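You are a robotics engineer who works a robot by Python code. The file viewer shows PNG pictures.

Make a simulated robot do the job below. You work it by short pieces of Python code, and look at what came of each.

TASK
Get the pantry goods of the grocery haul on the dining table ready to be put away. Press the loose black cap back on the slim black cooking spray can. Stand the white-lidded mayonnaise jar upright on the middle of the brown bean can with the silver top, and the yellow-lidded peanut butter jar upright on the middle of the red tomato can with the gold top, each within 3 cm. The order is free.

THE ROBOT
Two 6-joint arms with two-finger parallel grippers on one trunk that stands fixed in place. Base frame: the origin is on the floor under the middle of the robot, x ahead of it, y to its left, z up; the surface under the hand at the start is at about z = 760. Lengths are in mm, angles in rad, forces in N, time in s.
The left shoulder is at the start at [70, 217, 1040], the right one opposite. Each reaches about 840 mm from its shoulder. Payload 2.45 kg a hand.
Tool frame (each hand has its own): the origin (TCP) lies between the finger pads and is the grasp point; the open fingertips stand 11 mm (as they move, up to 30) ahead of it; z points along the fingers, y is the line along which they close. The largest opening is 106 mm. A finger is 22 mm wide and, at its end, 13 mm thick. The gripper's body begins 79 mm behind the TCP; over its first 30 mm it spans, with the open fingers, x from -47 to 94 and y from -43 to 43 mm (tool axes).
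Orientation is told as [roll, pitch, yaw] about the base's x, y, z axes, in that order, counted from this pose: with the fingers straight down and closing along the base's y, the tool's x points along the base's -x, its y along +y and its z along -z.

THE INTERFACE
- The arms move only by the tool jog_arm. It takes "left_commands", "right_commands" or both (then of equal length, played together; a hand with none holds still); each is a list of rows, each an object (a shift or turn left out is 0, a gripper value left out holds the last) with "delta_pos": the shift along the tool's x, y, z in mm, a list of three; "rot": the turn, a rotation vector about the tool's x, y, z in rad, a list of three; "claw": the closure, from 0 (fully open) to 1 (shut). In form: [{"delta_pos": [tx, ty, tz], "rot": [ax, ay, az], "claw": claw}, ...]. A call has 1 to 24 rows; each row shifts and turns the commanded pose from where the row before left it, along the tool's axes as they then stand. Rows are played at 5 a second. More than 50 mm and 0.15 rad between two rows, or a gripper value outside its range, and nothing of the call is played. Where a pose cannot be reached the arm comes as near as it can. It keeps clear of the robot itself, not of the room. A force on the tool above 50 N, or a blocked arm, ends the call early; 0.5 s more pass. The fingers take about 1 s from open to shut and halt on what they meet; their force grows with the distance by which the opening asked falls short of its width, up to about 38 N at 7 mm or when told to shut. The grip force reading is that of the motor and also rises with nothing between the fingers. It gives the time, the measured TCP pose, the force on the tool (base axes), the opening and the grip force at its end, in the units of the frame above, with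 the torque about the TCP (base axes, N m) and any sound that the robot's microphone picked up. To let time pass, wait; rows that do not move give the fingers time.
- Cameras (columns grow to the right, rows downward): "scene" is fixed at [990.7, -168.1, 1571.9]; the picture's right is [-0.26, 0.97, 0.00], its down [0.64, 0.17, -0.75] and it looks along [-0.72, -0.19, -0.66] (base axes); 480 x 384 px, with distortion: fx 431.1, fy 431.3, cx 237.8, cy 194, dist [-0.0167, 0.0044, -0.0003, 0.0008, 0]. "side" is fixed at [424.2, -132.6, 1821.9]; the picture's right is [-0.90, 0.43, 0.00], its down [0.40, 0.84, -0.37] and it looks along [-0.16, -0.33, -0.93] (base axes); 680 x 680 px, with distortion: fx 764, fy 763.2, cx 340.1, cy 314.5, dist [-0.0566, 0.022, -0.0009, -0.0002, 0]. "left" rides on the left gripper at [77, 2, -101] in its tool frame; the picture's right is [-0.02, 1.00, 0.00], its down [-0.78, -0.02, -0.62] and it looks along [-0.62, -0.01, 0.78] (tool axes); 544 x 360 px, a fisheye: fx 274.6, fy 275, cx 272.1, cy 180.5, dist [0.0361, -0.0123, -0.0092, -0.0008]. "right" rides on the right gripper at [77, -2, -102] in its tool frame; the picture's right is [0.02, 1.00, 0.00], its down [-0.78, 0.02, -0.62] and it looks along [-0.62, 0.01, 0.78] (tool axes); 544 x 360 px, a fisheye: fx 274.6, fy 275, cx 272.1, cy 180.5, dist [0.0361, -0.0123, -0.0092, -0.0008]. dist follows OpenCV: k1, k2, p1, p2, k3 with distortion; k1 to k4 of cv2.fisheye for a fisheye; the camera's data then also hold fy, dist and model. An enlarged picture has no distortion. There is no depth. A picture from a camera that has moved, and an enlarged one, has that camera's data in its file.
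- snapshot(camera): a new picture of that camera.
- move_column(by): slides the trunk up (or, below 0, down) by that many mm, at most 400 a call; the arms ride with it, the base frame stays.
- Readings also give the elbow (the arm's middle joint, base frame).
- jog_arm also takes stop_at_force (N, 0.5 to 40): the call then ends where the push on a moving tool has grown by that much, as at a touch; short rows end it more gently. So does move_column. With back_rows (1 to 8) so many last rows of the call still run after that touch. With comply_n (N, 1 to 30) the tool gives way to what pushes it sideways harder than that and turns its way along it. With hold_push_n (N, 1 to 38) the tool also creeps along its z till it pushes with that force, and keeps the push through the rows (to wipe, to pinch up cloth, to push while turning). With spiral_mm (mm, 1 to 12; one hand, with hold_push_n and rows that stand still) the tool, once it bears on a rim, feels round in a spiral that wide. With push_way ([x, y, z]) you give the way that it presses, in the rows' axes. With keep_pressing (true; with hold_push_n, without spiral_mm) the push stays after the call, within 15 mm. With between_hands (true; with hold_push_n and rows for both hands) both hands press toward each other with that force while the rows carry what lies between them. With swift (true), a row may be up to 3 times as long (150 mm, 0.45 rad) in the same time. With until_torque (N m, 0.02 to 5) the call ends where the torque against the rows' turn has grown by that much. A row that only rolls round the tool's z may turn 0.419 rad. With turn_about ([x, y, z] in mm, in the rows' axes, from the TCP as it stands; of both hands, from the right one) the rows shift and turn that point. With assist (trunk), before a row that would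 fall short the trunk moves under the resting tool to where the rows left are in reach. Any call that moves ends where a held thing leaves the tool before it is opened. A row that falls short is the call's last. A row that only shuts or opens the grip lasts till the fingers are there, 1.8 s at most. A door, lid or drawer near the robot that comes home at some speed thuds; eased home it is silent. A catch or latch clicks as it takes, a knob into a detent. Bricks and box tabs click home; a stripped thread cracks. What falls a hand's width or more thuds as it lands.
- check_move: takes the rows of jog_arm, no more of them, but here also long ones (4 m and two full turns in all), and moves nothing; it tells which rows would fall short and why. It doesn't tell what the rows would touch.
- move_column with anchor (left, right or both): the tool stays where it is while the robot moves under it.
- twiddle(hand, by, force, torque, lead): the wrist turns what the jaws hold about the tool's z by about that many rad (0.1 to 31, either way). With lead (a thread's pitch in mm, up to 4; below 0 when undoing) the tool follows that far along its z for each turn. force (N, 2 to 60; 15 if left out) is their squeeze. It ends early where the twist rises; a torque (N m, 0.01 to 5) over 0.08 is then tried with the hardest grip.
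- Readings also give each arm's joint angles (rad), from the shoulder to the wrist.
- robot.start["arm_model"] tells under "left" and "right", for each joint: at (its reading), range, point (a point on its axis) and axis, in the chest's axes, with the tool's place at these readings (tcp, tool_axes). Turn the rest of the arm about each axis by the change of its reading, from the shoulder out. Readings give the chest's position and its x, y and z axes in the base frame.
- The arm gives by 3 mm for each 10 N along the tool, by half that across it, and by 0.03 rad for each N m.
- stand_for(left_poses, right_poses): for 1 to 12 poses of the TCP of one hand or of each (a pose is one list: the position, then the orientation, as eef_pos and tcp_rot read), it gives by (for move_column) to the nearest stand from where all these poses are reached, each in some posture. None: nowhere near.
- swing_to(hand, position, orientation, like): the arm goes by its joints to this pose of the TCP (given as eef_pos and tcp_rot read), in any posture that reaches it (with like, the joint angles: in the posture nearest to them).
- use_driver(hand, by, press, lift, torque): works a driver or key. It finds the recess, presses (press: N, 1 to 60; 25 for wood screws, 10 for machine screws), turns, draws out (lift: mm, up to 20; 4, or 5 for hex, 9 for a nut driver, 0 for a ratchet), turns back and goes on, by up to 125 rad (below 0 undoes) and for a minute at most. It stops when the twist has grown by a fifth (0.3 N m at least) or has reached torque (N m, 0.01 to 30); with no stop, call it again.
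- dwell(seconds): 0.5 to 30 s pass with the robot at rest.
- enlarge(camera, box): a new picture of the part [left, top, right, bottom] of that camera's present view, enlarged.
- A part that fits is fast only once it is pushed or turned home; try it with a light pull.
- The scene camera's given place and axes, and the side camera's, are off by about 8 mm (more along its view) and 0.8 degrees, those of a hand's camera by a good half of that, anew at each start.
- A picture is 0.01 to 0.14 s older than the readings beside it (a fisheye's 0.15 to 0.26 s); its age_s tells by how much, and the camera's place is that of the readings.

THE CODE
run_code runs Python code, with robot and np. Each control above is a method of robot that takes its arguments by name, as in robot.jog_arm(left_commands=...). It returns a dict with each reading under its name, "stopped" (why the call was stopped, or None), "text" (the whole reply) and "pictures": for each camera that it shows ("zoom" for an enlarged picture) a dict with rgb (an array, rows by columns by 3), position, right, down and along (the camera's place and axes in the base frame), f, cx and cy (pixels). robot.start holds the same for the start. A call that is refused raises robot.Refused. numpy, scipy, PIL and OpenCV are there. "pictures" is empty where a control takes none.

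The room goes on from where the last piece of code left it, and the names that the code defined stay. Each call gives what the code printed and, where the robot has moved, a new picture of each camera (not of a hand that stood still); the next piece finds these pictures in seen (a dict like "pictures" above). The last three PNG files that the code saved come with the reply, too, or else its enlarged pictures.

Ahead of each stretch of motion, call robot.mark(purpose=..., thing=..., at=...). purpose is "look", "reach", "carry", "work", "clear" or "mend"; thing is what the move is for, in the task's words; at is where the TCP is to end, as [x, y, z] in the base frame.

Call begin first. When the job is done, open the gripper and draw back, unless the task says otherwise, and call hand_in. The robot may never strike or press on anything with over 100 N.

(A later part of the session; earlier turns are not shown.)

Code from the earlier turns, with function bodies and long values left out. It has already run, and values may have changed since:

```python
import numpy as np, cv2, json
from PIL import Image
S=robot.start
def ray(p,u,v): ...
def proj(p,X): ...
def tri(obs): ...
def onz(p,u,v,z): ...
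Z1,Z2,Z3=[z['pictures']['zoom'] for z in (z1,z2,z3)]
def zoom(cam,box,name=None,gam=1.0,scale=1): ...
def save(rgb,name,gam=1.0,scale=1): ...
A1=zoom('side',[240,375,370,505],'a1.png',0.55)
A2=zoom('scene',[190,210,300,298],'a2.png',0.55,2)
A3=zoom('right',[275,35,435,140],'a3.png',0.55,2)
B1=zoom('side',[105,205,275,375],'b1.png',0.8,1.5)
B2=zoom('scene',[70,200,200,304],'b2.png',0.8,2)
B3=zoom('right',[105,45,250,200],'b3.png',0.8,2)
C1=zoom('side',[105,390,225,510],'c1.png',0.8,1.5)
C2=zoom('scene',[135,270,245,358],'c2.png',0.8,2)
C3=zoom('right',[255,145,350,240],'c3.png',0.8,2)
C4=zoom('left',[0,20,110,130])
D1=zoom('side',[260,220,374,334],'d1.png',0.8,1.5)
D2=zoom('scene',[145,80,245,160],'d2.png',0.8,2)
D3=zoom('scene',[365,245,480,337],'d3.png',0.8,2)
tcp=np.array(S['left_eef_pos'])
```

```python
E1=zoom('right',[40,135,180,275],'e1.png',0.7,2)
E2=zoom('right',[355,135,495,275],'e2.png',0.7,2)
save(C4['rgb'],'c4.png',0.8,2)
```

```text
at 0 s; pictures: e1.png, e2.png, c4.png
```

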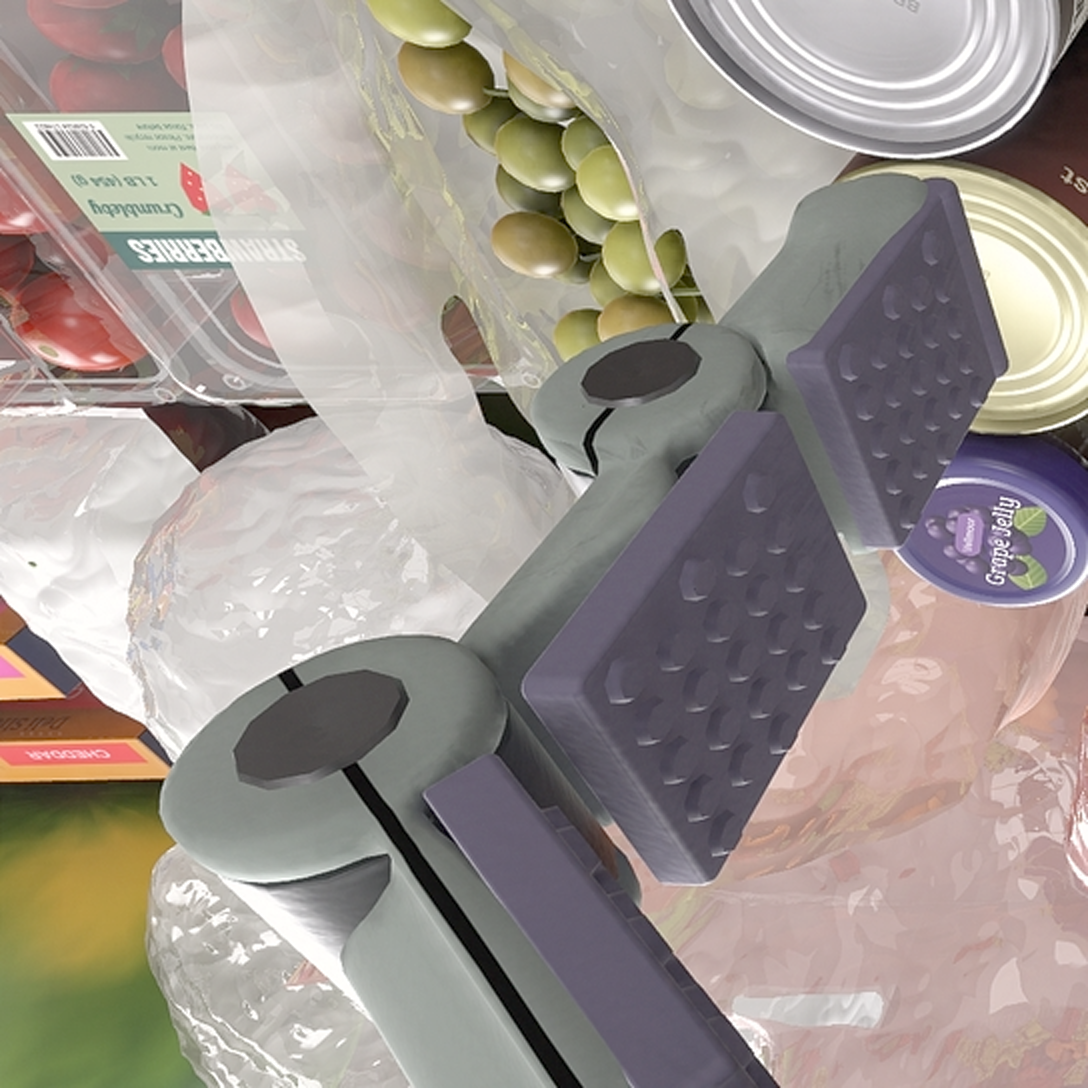

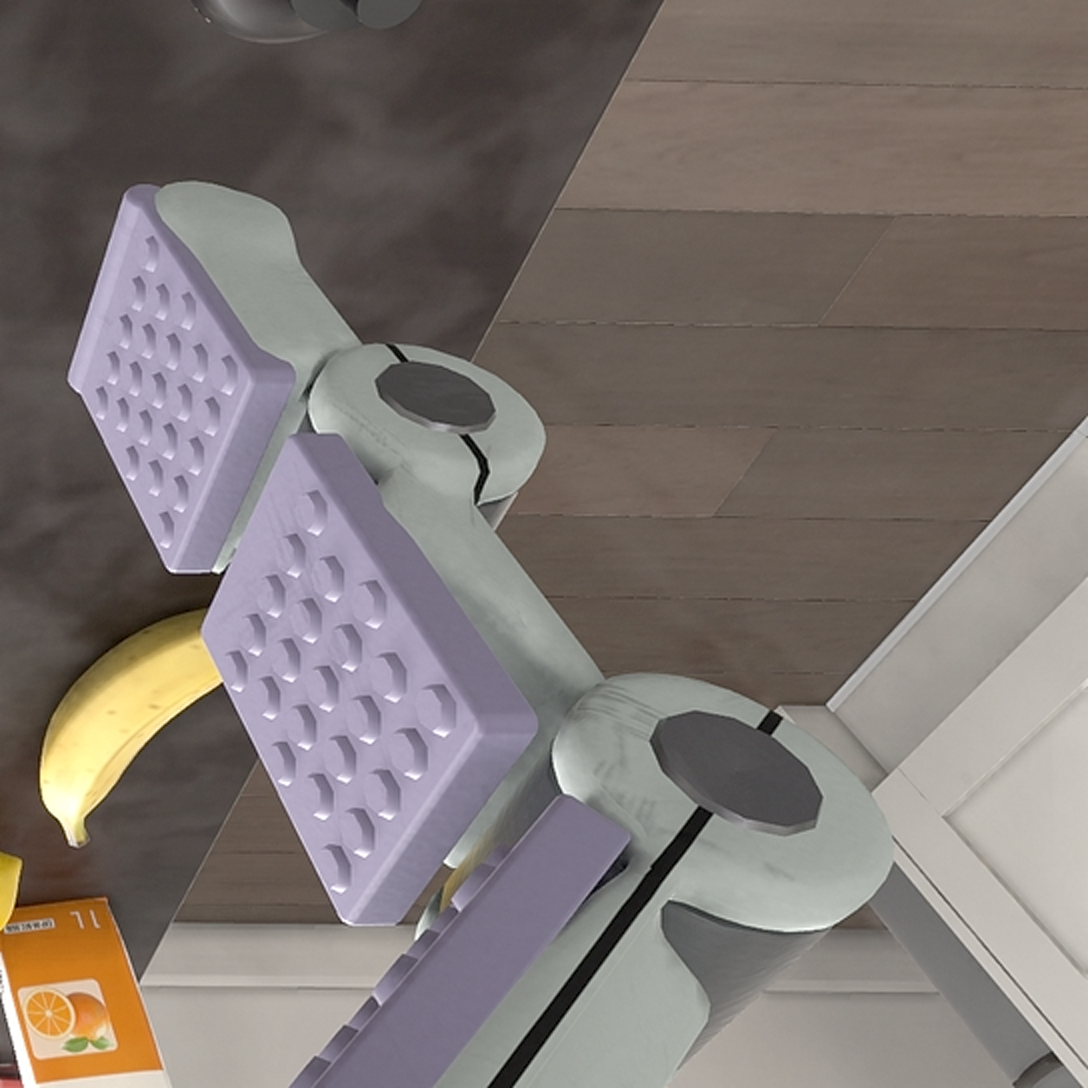

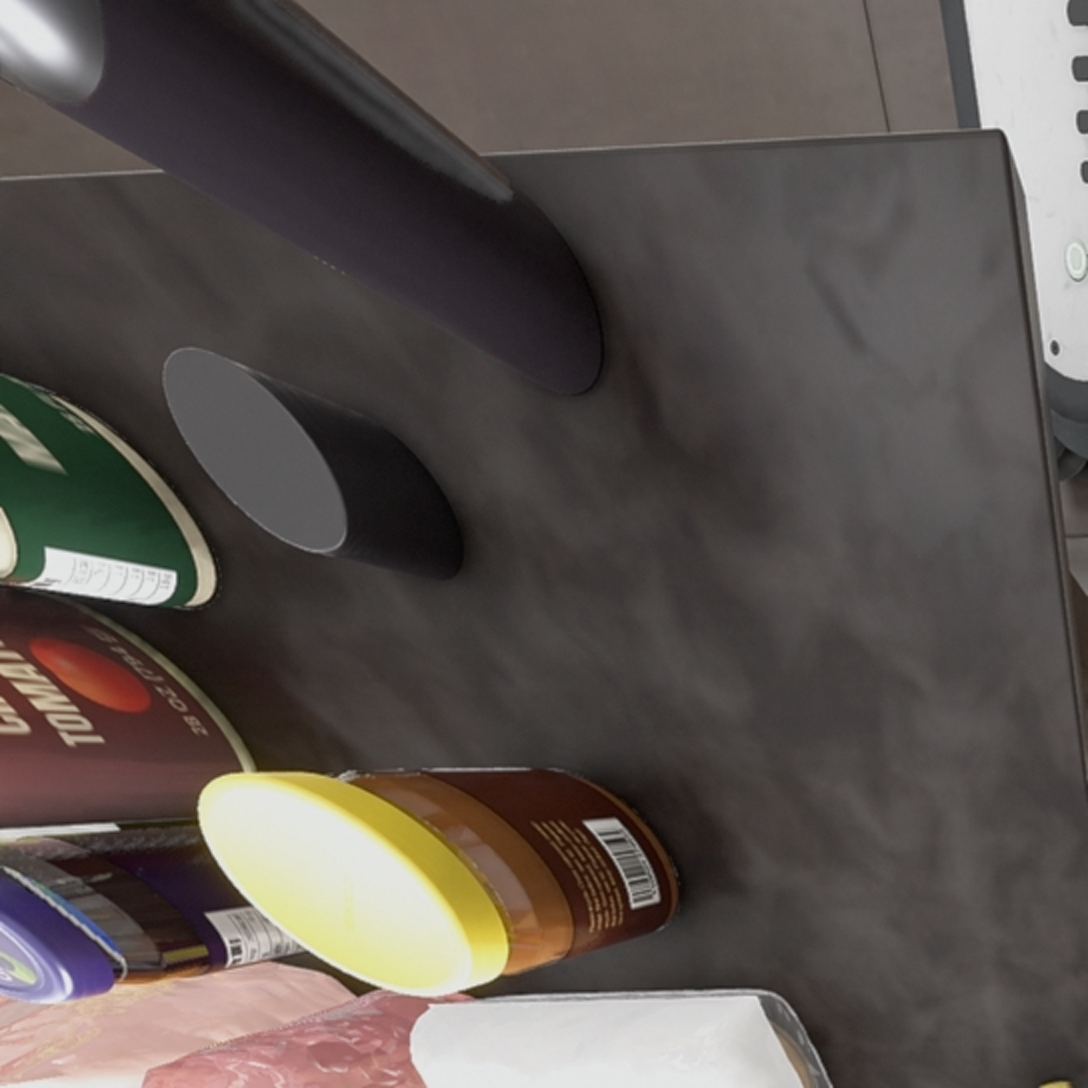

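```python
from scipy.spatial.transform import Rotation as Rot
from scipy.optimize import least_squares
R0=np.diag([-1.,1,-1])
def Rtool(rpy): return Rot.from_euler('xyz',rpy).as_matrix()@R0
for c,ps in {'side':[Z1,A1,B1,C1,D1],'scene':[Z2,A2,B2,C2,D2,D3],'right':[Z3,A3,B3,C3,E1,E2],'left':[C4]}.items():
    for p in ps: p['cam']=c
    S['pictures'][c]['cam']=c
def zoom(cam,box,name=None,gam=1.0,scale=1):
    p=robot.enlarge(camera=cam,box=[int(b) for b in box])['pictures']['zoom'];p['cam']=cam
    if name: save(p['rgb'],name,gam,scale)
    return p
CAL={c:np.zeros(6) for c in ('side','scene','right','left')}
def cor(p,e=None):
    e=CAL[p['cam']] if e is None else e
    R=np.stack([p['right'],p['down'],p['along']],1)
    U,_,Vt=np.linalg.svd(R);R=U@Vt
    R2=R@Rot.from_rotvec(e[3:]).as_matrix()
    q=dict(p);q['position']=p['position']+R@e[:3];q['right'],q['down'],q['along']=R2.T
    return q
def us(uv,s): return (np.array(uv,float)+.5)/s-.5
W={ # world points
'noz':[(A1,(519.5,371.5),1),(A2,(693,70),2),(A3,(859,753),2)],
'disc':[(A1,(520,384),1),(A2,(692,112),2),(A3,(826,722),2)],
'cap':[(A1,(158,180),1),(A2,(215,505),2),(A3,(152,724),2),(C4,(257,457),2)],
'bean':[(B1,(691,270),1.5),(B2,(417,166),2),(B3,(385,498),2)],
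'tom':[(B1,(291,445),1.5),(B2,(267,397),2)],
'mayo':[(B1,(730,622),1.5),(B2,(640,263),2),(B3,(808,624),2)],
'pb1':[(C1,(307,421),1.5),(C2,(403,265),2),(C3,(435,887),2)],
'pb2':[(C1,(487,483),1.5),(C2,(523,210),2),(C3,(590,789),2)],
'beanlab':[(B1,(617,476),1.5),(B2,(473,297),2)],
'beanlab2':[(B1,(825,444),1.5),(B3,(617,418),2)],
'pbbar':[(C1,(502,850),1.5),(C2,(628,602),2),(C4,(609,0),None)],
}
Sr=(np.array(S['right_eef_pos']),Rtool(S['right_tcp_rot']));Sl=(np.array(S['left_eef_pos']),Rtool(S['left_tcp_rot']))
# tool points: (pic,uv,scale,pose,kind,sx,sy)
TP=[(D2,(137,308),2,Sr,0,-1,-1),(D2,(162,444),2,Sr,1,-1,-1),(D2,(768,392),2,Sr,0,-1,1),(D2,(771,531),2,Sr,1,-1,1),
(D3,(221,275),2,Sl,0,-1,-1),(D3,(182,403),2,Sl,1,-1,-1),(D1,(495,751),1.5,Sr,0,-1,1),(D1,(502,851),1.5,Sr,1,-1,1),
(E1,(320,729),2,Sr,0,1,-1),(E1,(641,371),2,Sr,1,1,-1),(E2,(737,769),2,Sr,0,1,1),(E2,(436,395),2,Sr,1,1,1),
(D2,(237,574),2,Sr,2,-1,-1),(D2,(721,646),2,Sr,2,-1,1),(D3,(223,523),2,Sl,2,-1,-1),(D3,(921,678),2,Sl,2,-1,1),
(E1,(953,183),2,Sr,2,1,-1),(E1,(1007,367),2,Sr,2,-1,-1),(E2,(128,188),2,Sr,2,1,1),(E2,(69,380),2,Sr,2,-1,1)]
F0={c:S['pictures'][c]['f'] for c in CAL}
def ba(verbose=True):
    cams=list(CAL);names=list(W)
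    X0=[tri([(cor(p),*us(uv,s)) for p,uv,s in W[n] if s])[0] for n in names]
    x0=np.concatenate([np.concatenate([CAL[c] for c in cams]),[12,65,-50,12,63,-20,11,53,11],np.ravel(X0)])
    def res(x,lab=False):
        E={c:x[6*i:6*i+6] for i,c in enumerate(cams)};G=x[24:33].reshape(3,3);X=x[33:].reshape(-1,3)
        r=[];L=[]
        for c in cams:
            sg=np.array([5,5,8,.009,.009,.009]) if c in('side','scene') else np.array([2.5,2.5,3.5,.005,.005,.005])
            r+=list(E[c]/sg);L+=[c]*6
        r+=list((G[2]-[11,53,11])/[.7,.7,1]);L+=['G']*3
        for n,Xi in zip(names,X):
            for p,uv,s in W[n]:
                if not s: continue
                sg=0.35*p['f']/F0[p['cam']]*(10 if p is C4 else 1)
                r+=list((proj(cor(p,E[p['cam']]),Xi)[0]-us(uv,s))/sg);L+=[n+p['cam']]*2
        for p,uv,s,(t,R),k,sx,sy in TP:
            Xi=t+R@(G[k]*[sx,sy,1]);sg=(0.8 if p['cam']=='right' else .7)*p['f']/F0[p['cam']]
            r+=list((proj(cor(p,E[p['cam']]),Xi)[0]-us(uv,s))/sg);L+=[f"T{k}{p['cam']}"]*2
        return (np.array(r),L) if lab else np.array(r)
    o=least_squares(res,x0,x_scale='jac',loss='soft_l1',f_scale=2)
    x=o.x;sd=np.sqrt(np.diag(np.linalg.inv(o.jac.T@o.jac)))
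    for i,c in enumerate(cams): CAL[c]=x[6*i:6*i+6];print(c,x[6*i:6*i+3].round(1),np.degrees(x[6*i+3:6*i+6]).round(2))
    print('G',x[24:33].round(1))
    P={n:x[33+3*i:36+3*i] for i,n in enumerate(names)}
    for i,n in enumerate(names): print(n,P[n].round(1),sd[33+3*i:36+3*i].round(1))
    r,L=res(x,True);print('rms',np.sqrt((r**2).mean()),[(l,round(a,1)) for l,a in zip(L,r) if abs(a)>1.8])
    return P
P=ba()
```

```text
side [ 2.1  0.6 -3.8] [-0.44  0.   -0.03]
scene [-0.4 -1.   3.7] [ 0.49 -0.99  0.24]
right [3.  0.2 5.7] [0.02 0.05 0.18]
left [-0.1 -1.7 -6.3] [ 0.28 -0.24  0.14]
G [ 12.1  66.3 -51.3  12.2  65.5 -19.3  11.   53.2  10.9]
noz [ 348.  -289.1  942.3] [0.7 0.5 1.3]
disc [ 347.9 -288.9  928.4] [0.8 0.6 1.3]
cap [ 400.5 -399.9  807. ] [1.  0.8 1.7]
bean [ 374.1 -620.9  871. ] [0.9 1.2 1.7]
tom [ 473.5 -618.8  871.3] [1.  1.4 2. ]
mayo [ 399.4 -533.2  876. ] [0.9 0.9 1.6]
pb1 [ 561.4 -408.3  900.3] [0.9 0.8 1.5]
pb2 [ 541.  -388.4  900.4] [0.9 0.8 1.5]
beanlab [ 408.7 -587.1  855.4] [1.  1.3 2.1]
beanlab2 [ 361.9 -573.9  854.8] [1.  1.2 2.3]
pbbar [ 571.5 -360.2  803.9] [1.2 1.  2.1]
rms 0.40881911656670367 [('scene', np.float64(-1.9))]
at 0 s; pictures: none, as the robot has not moved
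```

```python
def circ(obs,x0,fix=()):
    rays=[]
    for p,pts,s in obs:
        q=cor(p);pts=us(np.array(pts),s);o,d=ray(q,pts[:,0],pts[:,1]);rays.append((o,np.atleast_2d(d)))
    x0=np.array(x0,float);free=[i for i in range(4) if i not in fix]
    def res(y):
        x=x0.copy();x[free]=y;r=[]
        for o,d in rays:
            X=o+d*((x[2]-o[2])/d[:,2:3]);r+=list(np.hypot(X[:,0]-x[0],X[:,1]-x[1])-x[3])
        return np.array(r)
    o=least_squares(res,x0[free]);x=x0.copy();x[free]=o.x
    return x.round(1),round(float(np.sqrt((o.fun**2).mean())),2)
print('cap top',circ([(A1,[(57,185),(160,82),(259,176),(158,278),(90,107),(230,245)],1),(A2,[(113,510),(222,426),(317,500),(207,585)],2),(A3,[(55,724),(152,631),(250,718),(155,815)],2)],[400,-400,807,26]))
print('cap bot',circ([(A1,[(170,319),(120,305),(240,290)],1),(A2,[(240,698),(290,679),(315,650)],2),(A3,[(145,567),(90,585)],2)],[400.5,-400,760,26.5],fix=(0,1,3)))
print('spray shoulder',circ([(A1,[(409,402),(520,292),(633,405),(520,517)],1),(A2,[(582,185),(795,185),(690,259)],2),(A3,[(636,705),(820,540),(916,625),(740,800)],2)],[348,-289,900,26]))
print('spray bot',circ([(A2,[(675,627),(610,609),(745,603)],2),(A3,[(460,495),(500,415),(560,380)],2)],[348,-289,760,25.5],fix=(0,1)))
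print('disc',circ([(A1,[(463,384),(577,384),(520,327),(520,441)],1)],[348,-289,928.4,13],fix=(2,)))
print('bean',circ([(B1,[(479,280),(700,77),(680,461),(895,290),(540,410),(550,132)],1.5),(B2,[(257,185),(445,54),(575,140),(390,277)],2),(B3,[(132,420),(320,257),(624,540),(450,708)],2)],[374,-621,875,50]))
print('tom',circ([(B1,[(74,460),(305,247),(504,430),(280,641)],1.5),(B2,[(94,430),(300,268),(439,370),(240,526)],2),(B3,[(708,920),(570,1032),(460,708)],2)],[474,-619,875,50]))
print('tom bot',circ([(B1,[(370,810),(290,790),(480,783)],1.5),(B2,[(330,765),(440,722),(490,665)],2)],[473.5,-619,760,50],fix=(0,1,3)))
print('mayo lid',circ([(B1,[(580,630),(735,486),(620,535)],1.5),(B2,[(660,186),(560,218),(735,215)],2),(B3,[(655,590),(835,755),(720,715),(940,700)],2)],[399,-533,874,35]))
print('mayo lid bot',circ([(B1,[(735,784),(850,735),(650,762)],1.5),(B2,[(625,380),(720,345),(560,358)],2),(B3,[(805,451),(900,485),(720,475)],2)],[399,-533,860,35]))
print('mayo bot',circ([(B1,[(800,924),(880,892),(720,905)],1.5),(B2,[(675,592),(740,570),(610,572)],2),(B3,[(880,311),(960,345)],2)],[399.4,-533.2,762,35],fix=(0,1)))
print('pb inner',circ([(C1,[(142,465),(425,176),(683,425),(400,712)],1.5),(C2,[(283,245),(480,82),(645,210),(445,381)],2),(C3,[(228,830),(540,615),(795,800),(490,1008)],2)],[551,-398,901,40]))
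print('pb outer',circ([(C1,[(109,480),(440,145),(210,240)],1.5),(C2,[(480,63),(320,125),(630,120)],2),(C3,[(500,1026),(260,950),(740,945)],2)],[551,-398,899,44],fix=(2,)))
print('pb lid bot',circ([(C1,[(410,771),(650,670),(742,450)],1.5),(C2,[(450,457),(620,390),(320,415)],2),(C3,[(520,490),(300,552),(720,548)],2)],[551,-398,880,44]))
print('pb bot',circ([(C1,[(585,885),(790,790)],1.5),(C2,[(510,748),(650,695)],2),(C3,[(450,31),(300,65),(600,65)],2)],[550,-400,762,44],fix=(0,1)))
print('jelly',tri([(cor(Z1),93,198),(cor(Z2),55,193),(cor(E1),*us((992,540),2))]))
```

```text
cap top (array([ 400.6, -399.9,  808.2,   26.4]), 0.2)
cap bot (array([ 400.5, -400. ,  759.3,   26.5]), 0.46)
spray shoulder (array([ 348. , -289. ,  905. ,   26.4]), 0.29)
spray bot (array([ 348. , -289. ,  761.8,   26.1]), 0.25)
disc (array([ 347.9, -289. ,  928.4,   13. ]), 0.02)
bean (array([ 374.2, -620.5,  873.1,   49.3]), 0.54)
tom (array([ 473.2, -618.6,  873.4,   49.3]), 0.38)
tom bot (array([ 473.5, -619. ,  759.5,   50. ]), 0.43)
mayo lid (array([ 399.6, -533.2,  875.3,   33.6]), 0.19)
mayo lid bot (array([ 399.4, -533.2,  861.2,   33.4]), 0.35)
mayo bot (array([ 399.4, -533.2,  761.2,   34.1]), 0.4)
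pb inner (array([ 548.4, -399. ,  900.1,   39.1]), 0.32)
pb outer (array([ 548.2, -399. ,  899. ,   44.5]), 0.2)
pb lid bot (array([ 548.4, -399.3,  881.4,   44.8]), 0.21)
pb bot (array([ 550. , -400. ,  761.1,   45.4]), 1.12)
jelly (array([ 561.4, -629.1,  883.4]), [0.3, 0.9, 0.7])
at 0 s; pictures: none, as the robot has not moved
```

```python
from scipy.spatial.transform import Slerp
last=S
def pose(r=None):
    r=r or last;return np.array(r['right_eef_pos'],float),Rtool(r['right_tcp_rot'])
def Ry(deg): return Rtool([0,0,np.radians(deg)])
def curve(pts,rad=40):
    pts=[np.array(p,float) for p in pts];out=[pts[0]]
    rads=rad if hasattr(rad,'__len__') else [rad]*(len(pts)-2)
    for i in range(1,len(pts)-1):
        a,b,c=pts[i-1],pts[i],pts[i+1]
        la,lc=np.linalg.norm(a-b),np.linalg.norm(c-b)
        ra=min(rads[i-1],la*(1 if i==1 else .5));rc=min(rads[i-1],lc*(1 if i==len(pts)-2 else .5))
        p0=b+(a-b)/la*ra;p2=b+(c-b)/lc*rc
        for t in np.linspace(0,1,20): out.append((1-t)**2*p0+2*t*(1-t)*b+t*t*p2)
    out.append(pts[-1]);out=np.array(out)
    s=np.r_[0,np.cumsum(np.linalg.norm(np.diff(out,axis=0),axis=1))]
    return out,s
def plan(way,R1=None,claw=None,v=38,w=.14,rad=40,start=None,n=None,rspan=(0,1),ramp=2.5):
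    p0,Ra=start or pose();R1=Ra if R1 is None else R1
    out,s=curve([p0]+list(way),rad);L=s[-1]
    sl=Slerp([0,1],Rot.from_matrix([Ra,R1]))
    for N in ([n] if n else range(1,25)):
        k=np.arange(N)+.5;wt=np.minimum(1,np.minimum(k,N-k)/ramp);u=np.cumsum(wt)/wt.sum()
        Ps=np.stack([np.interp(u*L,s,out[:,j]) for j in range(3)],1)
        Rs=sl(np.clip((u-rspan[0])/(rspan[1]-rspan[0]),0,1)).as_matrix()
        rows=[];p,R=p0,Ra
        for q,Q in zip(Ps,Rs):
            row={'delta_pos':(R.T@(q-p)).tolist(),'rot':Rot.from_matrix(R.T@Q).as_rotvec().tolist()}
            if claw is not None: row['claw']=claw
            rows.append(row);p,R=q,Q
        if max(np.linalg.norm(r['delta_pos']) for r in rows)<=v and max(np.linalg.norm(r['rot']) for r in rows)<=w: break
    plan.P=Ps
    return rows
def go(rows,**kw):
    global last
    last=robot.jog_arm(right_commands=rows,**kw)
    print('\n'.join(l for l in last['text'].split('\n') if not l.startswith(('left_','chest axes','trunk'))))
    return last
MAYO=np.array([399.5,-533.2]);BEAN=np.array([374.2,-620.6]);TOM=np.array([473.3,-618.7]);PB=np.array([548.3,-399.1]);CAP=np.array([400.5,-400.]);SPR=np.array([348.,-289.])
rows=plan([[*MAYO,985],[*MAYO,925]],Ry(-77),claw=.13,rad=55)
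print(len(rows),plan.P.round())
print(robot.check_move(right_commands=rows)['text'])
d=np.radians
print(robot.stand_for(right_poses=[[*MAYO,866,0,0,d(-77)],[*BEAN,1030,0,0,d(-77)],[*PB,885,0,0,d(-35)],[*TOM,1060,0,0,d(-35)],[*TOM,995,0,0,d(-35)],[*CAP,805,0,0,0],[*SPR,950,0,0,0],[*SPR,1030,0,0,0]])['text'])
print('jelly',circ([(B2,[(95,502),(10,530),(170,527)],2),(B1,[(0,424),(40,470)],1.5),(Z1,[(47,198),(95,153),(60,168)],1),(E1,[(1025,605),(930,580)],2)],[561,-629,882,36],fix=(2,)))
print('bag corner',tri([(cor(S['pictures']['side']),218,168),(cor(S['pictures']['scene']),94,192)]))
```

```text
12 [[ 318. -453. 1096.]
 [ 325. -460. 1086.]
 [ 336. -472. 1071.]
 [ 348. -483. 1055.]
 [ 360. -494. 1039.]
 [ 371. -506. 1023.]
 [ 382. -516. 1006.]
 [ 391. -524.  987.]
 [ 396. -530.  965.]
 [ 399. -533.  943.]
 [ 400. -533.  930.]
 [ 400. -533.  925.]]
right hand would fall short: row 10, 11 (row 10: joint 5 at its end (1 is at the shoulder); short by 16.0 mm and 0.105 rad; the last pose is in reach with the trunk moved by -50.0 mm; with assist the robot looks for a place from which the rows are in reach)
by: None
jelly (array([ 560.7, -630.2,  882. ,   33.7]), 0.93)
bag corner (array([ 330.3, -721.2,  905.8]), [0.4, 0.4])
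at 0 s; pictures: scene, side
```

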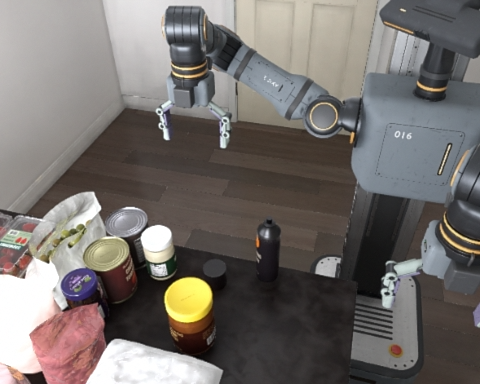

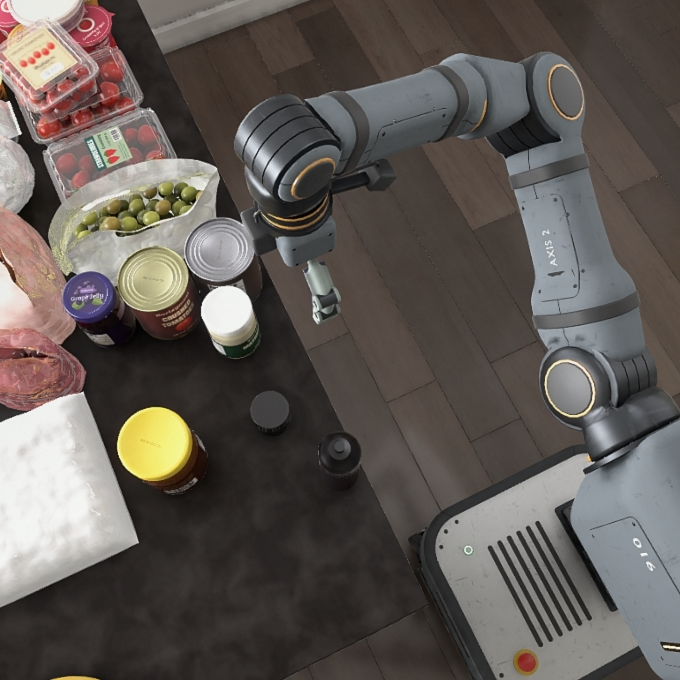

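```python
AM=S['arm_model']
CH=np.array(S['chest position']);CA=np.array(S['chest axes']).T
def fk(q,hand='right',dz=0,full=False):
    m=AM[hand];R=np.eye(3);t=np.zeros(3);pts=[];axs=[]
    for i in range(7):
        pt=np.array(m['point'][i]);ax=np.array(m['axis'][i]);pts.append(R@pt+t);axs.append(R@ax)
        if np.linalg.norm(ax)<.5: continue
        Ri=cv2.Rodrigues(ax/np.linalg.norm(ax)*(q[i]-m['at'][i]))[0]
        t=t+R@(pt-Ri@pt);R=R@Ri
    o=CH+[0,0,dz]
    p=o+CA@(R@np.array(m['tcp'])+t);Rt=CA@R@np.array(m['tool_axes']).T
    if full: return p,Rt,o+np.array(pts)@CA.T,np.array(axs)@CA.T
    return p,Rt
print(fk(S['right_joint angles']),fk(S['left_joint angles'],'left'))
IDX=[0,1,3,4,5,6]
def ik(p,R,q0,hand='right',dz=0,it=40):
    q=np.array(q0,float)
    for _ in range(it):
        pp,RR,pts,axs=fk(q,hand,dz,True)
        e=np.r_[(p-pp)/300,cv2.Rodrigues(R@RR.T)[0].ravel()]
        if np.linalg.norm(e)<1e-4: return q,True
        J=np.stack([np.r_[np.cross(axs[i],pp-pts[i])/300,axs[i]] for i in IDX],1)
        dq=J.T@np.linalg.solve(J@J.T+1e-4*np.eye(6),e);dq*=min(1,.4/np.abs(dq).max());q[IDX]+=dq
    return q,False
def margin(q,hand='right'):
    rg=np.array(AM[hand]['range']);return np.minimum(q-rg[:,0],rg[:,1]-q)[IDX].min()
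rng=np.random.default_rng(0)
def allik(p,R,hand='right',dz=0,n=30,tol=-0.02):
    rg=np.array(AM[hand]['range']);sols=[]
    for _ in range(n):
        q,ok=ik(np.array(p,float),R,rng.uniform(rg[:,0],rg[:,1]),hand,dz)
        q=(q+np.pi)%(2*np.pi)-np.pi
        if ok and margin(q,hand)>tol and not any(np.abs(q-s).max()<.02 for s in sols): sols.append(q)
    return sols
KEY={'mayo':([*MAYO,866],-77),'beanHi':([*BEAN,1025],-77),'bean':([*BEAN,978],-77),'pb':([*PB,885],-35),'tomHi':([*TOM,1045],-35),'tom':([*TOM,997],-35),'cap':([*CAP,805],0),'spr':([*SPR,950],0),'sprHi':([*SPR,1005],0)}
for dz in (100,0,-100,-200):
    print('dz',dz)
    for k,(p,y) in KEY.items():
        for q in allik(p,Ry(y),dz=dz,n=20): print('  ',k,q.round(2),round(margin(q),2),fk(q,dz=dz,full=True)[2][3].round())
```

```text
(array([ 311.99694485, -448.25878931, 1101.24562733]), array([[-1.00000921e+00,  1.46348349e-03,  1.74772917e-03],
       [ 1.48012812e-03,  1.00000468e+00,  1.25686040e-04],
       [-1.74735741e-03,  1.27952403e-04, -1.00001597e+00]])) (array([ 590.2697048 ,   -9.75281682, 1077.36446849]), array([[-1.00002470e+00,  6.40247640e-04,  3.20097665e-03],
       [ 6.70275718e-04,  1.00000892e+00, -1.74419826e-03],
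       [-3.20207841e-03, -1.74231080e-03, -1.00003401e+00]]))
dz 100
   tomHi [-0.59  2.25  0.    0.91  2.43 -1.45  0.11] 0.31 [ 199. -447. 1279.]
   tom [-0.63  2.21  0.    0.98  2.41 -1.34  0.14] 0.36 [ 199. -455. 1265.]
   cap [-0.6   2.01  0.    1.96 -1.41  0.86 -2.68] 0.1 [ 166. -485. 1229.]
   cap [-0.09  1.13  0.    1.96  1.12 -1.65  0.35] 0.36 [  88. -484. 1010.]
   cap [-0.6   2.02  0.    1.96  1.73 -0.86  0.46] 0.55 [ 167. -484. 1229.]
   spr [-0.07  2.13  0.    2.37  1.93 -1.13  0.74] 0.14 [ 111. -467. 1297.]
   sprHi [ 0.07  2.27  0.    2.33  2.16 -1.17  0.61] 0.18 [  86. -443. 1334.]
dz 0
   beanHi [ 0.08  1.98  0.    1.2   1.93 -1.79  1.  ] 0.21 [  90. -489. 1161.]
   bean [ 0.24  1.76  0.    1.3   1.69 -1.86  1.07] 0.15 [  86. -508. 1101.]
   tomHi [-0.67  2.38  0.    0.57  2.56 -1.72 -0.01] 0.18 [ 227. -421. 1191.]
   tom [-0.6   2.31  0.    0.78  2.49 -1.57  0.06] 0.25 [ 208. -435. 1190.]
   spr [ 0.15  2.42  0.    2.28  2.36 -1.2   0.48] 0.15 [  65. -413. 1265.]
   sprHi [ 0.22  2.58  0.    2.18  2.57 -1.28  0.32] -0.01 [  44. -374. 1292.]
dz -100
   mayo [ 0.21  1.79  0.    1.58  1.79 -1.78  1.35] 0.22 [  86. -506. 1009.]
   beanHi [-0.16  2.28  0.    0.85  2.23 -1.88  0.79] 0.13 [ 130. -442. 1126.]
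   bean [-0.04  2.15  0.    1.05  2.11 -1.81  0.9 ] 0.19 [ 106. -464. 1102.]
   cap [ 0.08  1.86  0.    1.99  1.87 -1.53  0.4 ] 0.48 [  93. -501. 1027.]
dz -200
   mayo [ 0.04  2.19  0.    1.37  2.18 -1.73  1.18] 0.28 [  92. -457. 1015.]
   cap [ 0.1   2.24  0.    1.86  2.25 -1.5   0.22] 0.32 [  80. -449. 1027.]
at 0 s; pictures: none, as the robot has not moved
```

```python
for dz in (150,200,250,300,350,400):
    print('dz',dz)
    for k,(p,y) in KEY.items():
        for q in allik(p,Ry(y),dz=dz,n=25): 
            if q[5]<0: print('  ',k,q.round(2),round(margin(q),2),fk(q,dz=dz,full=True)[2][3].round())
```

```text
dz 150
   pb [ 0.62  0.48  0.    1.36  0.43 -2.    0.5 ] 0.01 [ 247. -354.  992.]
   tomHi [-0.63  2.21  0.    0.99  2.41 -1.34  0.14] 0.36 [ 199. -455. 1315.]
   tom [-0.72  2.18  0.    1.02  2.43 -1.23  0.14] 0.38 [ 205. -459. 1300.]
   tom [ 0.83  0.96  0.    1.02  0.65 -2.01  0.12] -0.01 [ 217. -459. 1097.]
   cap [-0.1   0.94  0.    1.88  0.94 -1.65  0.25] 0.36 [  82. -457. 1013.]
   cap [-0.84  2.2   0.    1.88  1.83 -0.6   0.46] 0.31 [ 220. -457. 1285.]
   spr [-0.25  2.13  0.    2.37  1.79 -1.    0.81] 0.14 [ 138. -468. 1336.]
   spr [ 0.08  1.01  0.    2.37  1.22 -2.02  0.75] -0.02 [ 113. -468. 1035.]
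   sprHi [-0.05  2.14  0.    2.37  1.95 -1.13  0.73] 0.14 [ 109. -466. 1349.]
dz 200
   mayo [-0.17  1.27  0.    1.56  1.28 -1.39  1.33] 0.62 [  84. -500. 1149.]
   pb [ 0.56  0.46  0.    1.3   0.41 -1.88  0.48] 0.13 [ 237. -348. 1030.]
   tomHi [-0.72  2.18  0.    1.02  2.43 -1.23  0.14] 0.38 [ 205. -459. 1349.]
   tomHi [ 0.83  0.96  0.    1.02  0.66 -2.01  0.12] -0.0 [ 216. -460. 1146.]
   tom [-0.84  2.18  0.    1.02  2.49 -1.12  0.11] 0.31 [ 217. -459. 1332.]
   tom [ 0.71  0.96  0.    1.02  0.72 -1.9   0.14] 0.1 [ 204. -459. 1130.]
   cap [-0.1   0.79  0.    1.78  0.79 -1.62  0.15] 0.39 [  78. -427. 1029.]
   cap [-1.06  2.35  0.    1.78  1.99 -0.39  0.4 ] 0.09 [ 268. -427. 1316.]
   spr [-0.05  0.9   0.    2.34  1.02 -1.98  0.64] 0.03 [  90. -448. 1053.]
   spr [-0.46  2.25  0.    2.34  1.7  -0.78  0.88] 0.17 [ 180. -448. 1393.]
   sprHi [-0.23  2.12  0.    2.37  1.8  -1.02  0.8 ] 0.14 [ 134. -469. 1385.]
dz 250
   mayo [-1.03  2.08  0.    1.46  2.23 -0.6   1.17] 0.12 [ 210. -476. 1339.]
   mayo [-0.09  1.06  0.    1.46  1.08 -1.43  1.24] 0.58 [  87. -476. 1143.]
   pb [ 0.53  0.43  0.    1.2   0.37 -1.75  0.46] 0.25 [ 232. -339. 1071.]
   tomHi [-0.85  2.18  0.    1.02  2.49 -1.12  0.11] 0.31 [ 218. -459. 1381.]
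   tomHi [ 0.71  0.96  0.    1.02  0.72 -1.9   0.14] 0.11 [ 204. -459. 1179.]
   tom [-1.    2.21  0.    0.98  2.61 -1.02  0.06] 0.15 [ 236. -455. 1361.]
   tom [ 0.63  0.93  0.    0.98  0.73 -1.79  0.13] 0.21 [ 199. -455. 1164.]
   cap [-0.09  0.66  0.    1.66  0.66 -1.55  0.05] 0.46 [  78. -399. 1053.]
   spr [-0.69  2.41  0.    2.28  1.61 -0.55  1.01] 0.16 [ 233. -415. 1442.]
   spr [-0.15  0.74  0.    2.28  0.8  -1.95  0.49] 0.06 [  67. -416. 1068.]
   sprHi [-0.04  0.91  0.    2.35  1.04 -1.98  0.65] 0.02 [  92. -451. 1107.]
   sprHi [-0.44  2.23  0.    2.35  1.7  -0.81  0.88] 0.17 [ 175. -451. 1442.]
dz 300
   mayo [-0.03  0.91  0.    1.33  0.93 -1.4   1.15] 0.61 [  95. -450. 1156.]
   bean [-0.57  1.67  0.    1.32  1.82 -1.05  1.05] 0.59 [ 111. -512. 1349.]
   bean [-0.32  1.47  0.    1.32  1.56 -1.23  1.08] 0.78 [  89. -512. 1303.]
   pb [ 0.52  0.39  0.    1.06  0.34 -1.61  0.42] 0.39 [ 232. -329. 1116.]
   tomHi [-1.01  2.21  0.    0.98  2.62 -1.02  0.06] 0.14 [ 236. -455. 1410.]
   tomHi [ 0.63  0.93  0.    0.98  0.73 -1.79  0.13] 0.22 [ 198. -455. 1214.]
   tom [ 0.59  0.89  0.    0.91  0.7  -1.68  0.11] 0.32 [ 200. -446. 1200.]
   cap [-0.06  0.55  0.    1.5   0.56 -1.45 -0.04] 0.56 [  84. -373. 1086.]
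   spr [-0.21  0.59  0.    2.2   0.6  -1.88  0.35] 0.12 [  47. -380. 1091.]
   spr [-0.9   2.56  0.    2.2   1.45 -0.35  1.22] 0.01 [ 283. -380. 1471.]
   sprHi [-0.14  0.75  0.    2.29  0.82 -1.95  0.51] 0.05 [  69. -419. 1121.]
   sprHi [-0.66  2.39  0.    2.29  1.62 -0.57  0.99] 0.18 [ 228. -419. 1493.]
dz 350
   mayo [ 0.05  0.78  0.    1.16  0.8  -1.33  1.05] 0.68 [ 110. -424. 1180.]
   beanHi [-0.29  1.44  0.    1.31  1.52 -1.25  1.07] 0.75 [  87. -511. 1344.]
   beanHi [-0.61  1.7   0.    1.31  1.87 -1.01  1.04] 0.54 [ 117. -511. 1405.]
   bean [-0.1   1.19  0.    1.22  1.24 -1.35  1.01] 0.66 [  89. -492. 1276.]
   bean [-1.04  1.96  0.    1.22  2.36 -0.73  0.84] 0.11 [ 181. -492. 1421.]
   pb [ 0.55  0.35  0.    0.87  0.3  -1.45  0.38] 0.55 [ 242. -319. 1168.]
   tomHi [ 0.59  0.88  0.    0.9   0.7  -1.68  0.11] 0.33 [ 200. -446. 1250.]
   tom [ 0.6   0.82  0.    0.78  0.65 -1.56  0.06] 0.44 [ 208. -434. 1240.]
   cap [-0.01  0.47  0.    1.31  0.48 -1.33 -0.12] 0.68 [  97. -350. 1124.]
   spr [-0.25  0.46  0.    2.09  0.46 -1.78  0.23] 0.22 [  33. -349. 1125.]
   sprHi [-0.21  0.6   0.    2.21  0.62 -1.89  0.36] 0.12 [  48. -384. 1144.]
   sprHi [-0.88  2.54  0.    2.21  1.47 -0.37  1.19] 0.02 [ 279. -384. 1524.]
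dz 400
   mayo [ 0.15  0.67  0.    0.94  0.71 -1.23  0.94] 0.78 [ 135. -400. 1213.]
   beanHi [-0.09  1.18  0.    1.21  1.23 -1.35  1.  ] 0.66 [  89. -490. 1323.]
   beanHi [-1.06  1.97  0.    1.21  2.39 -0.72  0.83] 0.09 [ 185. -490. 1470.]
   bean [ 0.02  1.02  0.    1.08  1.07 -1.34  0.92] 0.67 [ 102. -469. 1284.]
   pb [ 0.66  0.32  0.    0.54  0.26 -1.24  0.32] 0.5 [ 267. -308. 1235.]
   tomHi [ 0.6   0.82  0.    0.77  0.65 -1.56  0.06] 0.45 [ 209. -434. 1289.]
   tom [ 0.68  0.75  0.    0.55  0.57 -1.41 -0.02] 0.51 [ 230. -419. 1290.]
   cap [ 0.07  0.4   0.    1.07  0.43 -1.19 -0.2 ] 0.8 [ 120. -330. 1168.]
   spr [-0.27  0.37  0.    1.96  0.35 -1.67  0.14] 0.34 [  26. -322. 1164.]
   sprHi [-0.25  0.47  0.    2.1   0.47 -1.8   0.24] 0.21 [  34. -351. 1176.]
at 0 s; pictures: none, as the robot has not moved
```

```python
for k,(p,y) in KEY.items():
    print(k,robot.stand_for(right_poses=[[*map(float,p),0,0,float(d(y))]])['text'])
for ks in (['mayo','beanHi','bean'],['pb','tomHi','tom'],['cap','spr','sprHi']):
    print(ks,robot.stand_for(right_poses=[[*map(float,KEY[k][0]),0,0,float(d(KEY[k][1]))] for k in ks])['text'])
for k in ('cap','spr','sprHi'):
    p,y=KEY[k];print('left',k,robot.stand_for(left_poses=[[*map(float,p),0,0,float(d(y))]])['text'])
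```

```text
mayo by: -100.0
beanHi by: 0.0
bean by: 0.0
pb by: 200.0
tomHi by: 200.0
tom by: 100.0
cap by: -100.0
spr by: 0.0
sprHi by: 100.0
['mayo', 'beanHi', 'bean'] by: -100.0
['pb', 'tomHi', 'tom'] by: 200.0
['cap', 'spr', 'sprHi'] by: 100.0
left cap by: None
left spr by: None
left sprHi by: None
at 0 s; pictures: scene, side
```

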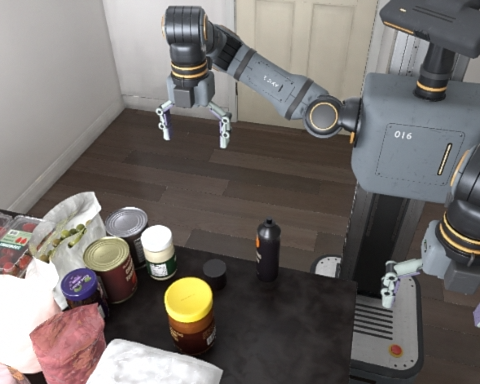

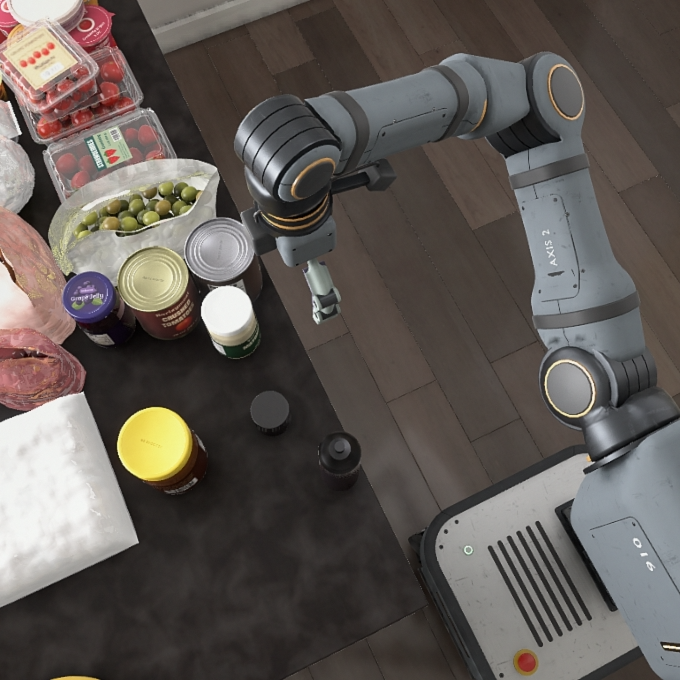

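```python
route=[([*MAYO,950],-77),([*MAYO,866],-77),([*MAYO,1005],-77),([*BEAN,1005],-77),([*BEAN,978],-77),([*BEAN,1030],-77),([*PB,960],-35),([*PB,885],-35),([*PB,1000],-35),([*TOM,1030],-35),([*TOM,997],-35),([*TOM,1055],-35),([440,-520,1040],-20),([*CAP,900],0),([*CAP,805],0),([*CAP,980],0),([*SPR,1005],0),([*SPR,950],0),([*SPR,1080],0)]
for dz in (350,380,400):
    q=np.array([0.1,0.8,0,1.2,.8,-1.3,1.]);bad=0;mm=9;q2=0;q4=9
    for (a,ya),(b,yb) in zip(route[:-1],route[1:]):
        for t in np.linspace(0,1,10):
            q,ok=ik(np.array(a)*(1-t)+np.array(b)*t,Ry(ya*(1-t)+yb*t),q,dz=dz);bad+=not ok;mm=min(mm,margin(q));q2=max(q2,q[1]);q4=min(q4,q[3])
    print(dz,bad,mm,q2,q4)
dz=380
qg,ok=ik(np.array([*MAYO,940.]),Ry(-77),[0.1,0.8,0,1.2,.8,-1.3,1.],dz=dz);print(qg.round(3),ok)
qs=np.array(S['right_joint angles'])
for t in np.linspace(0,1,11):
    p,R=fk(qs*(1-t)+qg*t,dz=dz);print(p.round(),R[:,2].round(2))
```

```text
350 0 0.03692193101926833 1.4992964395543174 0.776040943281042
380 0 0.05895999922902062 1.2812551181805332 0.6581797323787528
400 0 0.08071774095340478 1.1945612168124957 0.5394225828739133
[-0.017  0.889  0.     1.313  0.909 -1.393  1.141] True
[ 312. -448. 1481.] [ 0.  0. -1.]
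[ 349. -469. 1449.] [ 0.05  0.02 -1.  ]
[ 382. -488. 1410.] [ 0.08  0.04 -1.  ]
[ 410. -506. 1366.] [ 0.11  0.06 -0.99]
[ 432. -521. 1316.] [ 0.12  0.06 -0.99]
[ 448. -534. 1260.] [ 0.13  0.06 -0.99]
[ 456. -544. 1200.] [ 0.13  0.06 -0.99]
[ 455. -549. 1136.] [ 0.11  0.05 -0.99]
[ 445. -549. 1071.] [ 0.08  0.03 -1.  ]
[ 427. -544. 1005.] [ 0.05  0.02 -1.  ]
[ 399. -533.  940.] [ 0. -0. -1.]
at 0 s; pictures: none, as the robot has not moved
```

```python
def show(r): print('\n'.join(l for l in r['text'].split('\n') if not l.startswith(('left_',))))
robot.mark(purpose='reach',thing='white-lidded mayonnaise jar',at=[*map(float,MAYO),945])
last=robot.move_column(by=390);show(last)
if not last['stopped']:
    last=robot.swing_to(hand='right',position=[*map(float,MAYO),945],orientation=[0,0,float(d(-77))],like=[float(a) for a in qg]);show(last)
```

```text
clock: 4.9
right_eef_pos: [315.1, -451.4, 1487.4]
right_tcp_rot: [0.002, 0.003, 0.0]
right_contact_force: [0.7, 0.0, -0.1]
right_wrist_torque: [-0.01, -0.03, 0.0]
right_opening: 106.2
right_finger_force: 0.0
right_joint angles: [0.553, 2.011, 0.0, 1.792, 2.117, -2.019, 0.222]
right_elbow: [28.7, -487.2, 1553.4]
trunk travel left (down, up): [-902.0, 38.0]
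chest position: [2.9, -1.8, 1430.7]
chest axes: [[1.0, 0.0, -0.0026], [0.0, 1.0, 0.0018], [0.0026, -0.0018, 1.0]]
clock: 8.2
right_eef_pos: [399.7, -533.6, 944.7]
right_tcp_rot: [-0.002, 0.0, -1.341]
right_contact_force: [0.6, -0.2, 0.0]
right_wrist_torque: [-0.02, -0.03, 0.0]
right_opening: 106.2
right_finger_force: 0.0
right_joint angles: [-0.031, 0.887, 0.0, 1.323, 0.906, -1.384, 1.148]
right_elbow: [94.7, -448.8, 1239.9]
trunk travel left (down, up): [-902.0, 38.0]
chest position: [4.3, -3.5, 1429.4]
chest axes: [[1.0, 0.0, -0.003], [0.0, 1.0, 0.002], [0.003, -0.002, 1.0]]
at 8 s; pictures: scene, right, left, side
```

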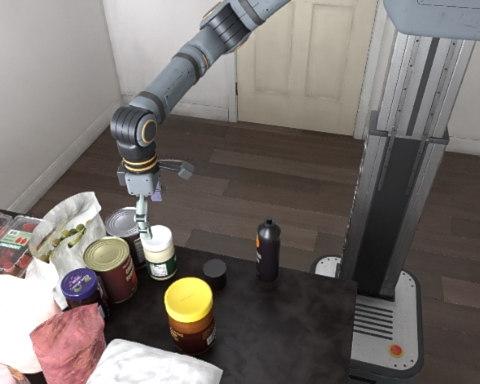

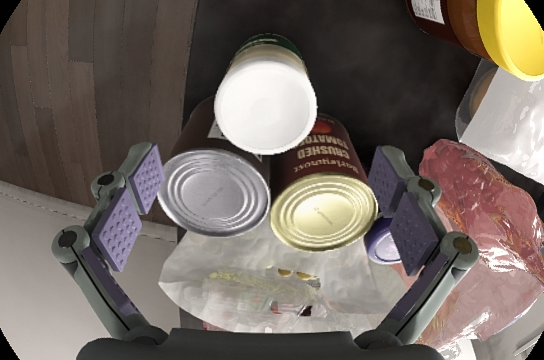

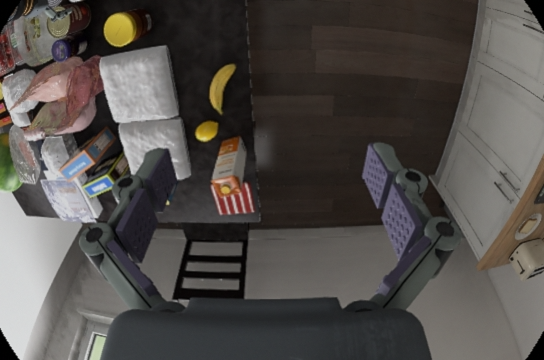

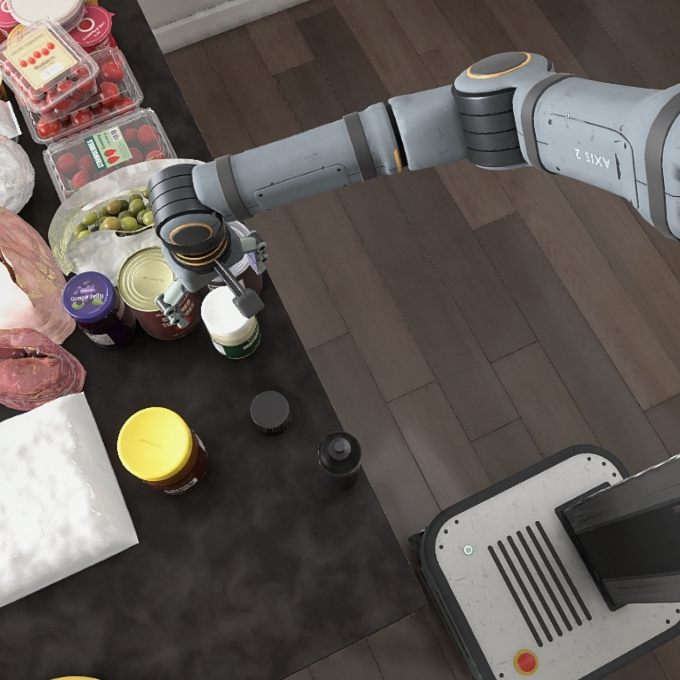

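```python
def overlay(p,circs,name,gam=.8,scale=2,pts=()):
    im=(255*(p['rgb']/255.)**gam).astype(np.uint8);im=cv2.resize(im,None,fx=scale,fy=scale,interpolation=cv2.INTER_CUBIC)
    q=cor(p);a=np.linspace(0,2*np.pi,72,endpoint=False)
    for x,y,z,r in circs:
        uv=(proj(q,np.stack([x+r*np.cos(a),y+r*np.sin(a),z+0*a],1))+.5)*scale-.5
        for u,v in uv:
            if abs(u)<5000 and abs(v)<5000: cv2.circle(im,(int(round(u)),int(round(v))),1,(255,0,0),-1)
    for X in pts:
        u,v=(proj(q,X)[0]+.5)*scale-.5;cv2.drawMarker(im,(int(round(u)),int(round(v))),(0,160,255),cv2.MARKER_CROSS,12)
    Image.fromarray(im).save(name)
F1=zoom('right',[150,25,390,260])
overlay(F1,[(*MAYO,875.3,33.6),(*MAYO,861,33.5),(*BEAN,873.2,49.4),(*TOM,873.2,49.4)],'f1.png',pts=[P['mayo'],P['bean'],P['tom']])
print((proj(cor(F1),[P['mayo'],P['bean'],P['tom']])+.5)*2-.5)
F2=zoom('side',[150,215,280,345],'f2.png',.8,1.5)
F3=zoom('scene',[105,170,205,250],'f3.png',.8,2)
Sm=pose()
```

```text
[[538.15192335 455.27145218]
 [330.76411571 788.39128026]
 [762.68268077 861.76666448]]
at 8 s; pictures: f1.png, f2.png, f3.png
```

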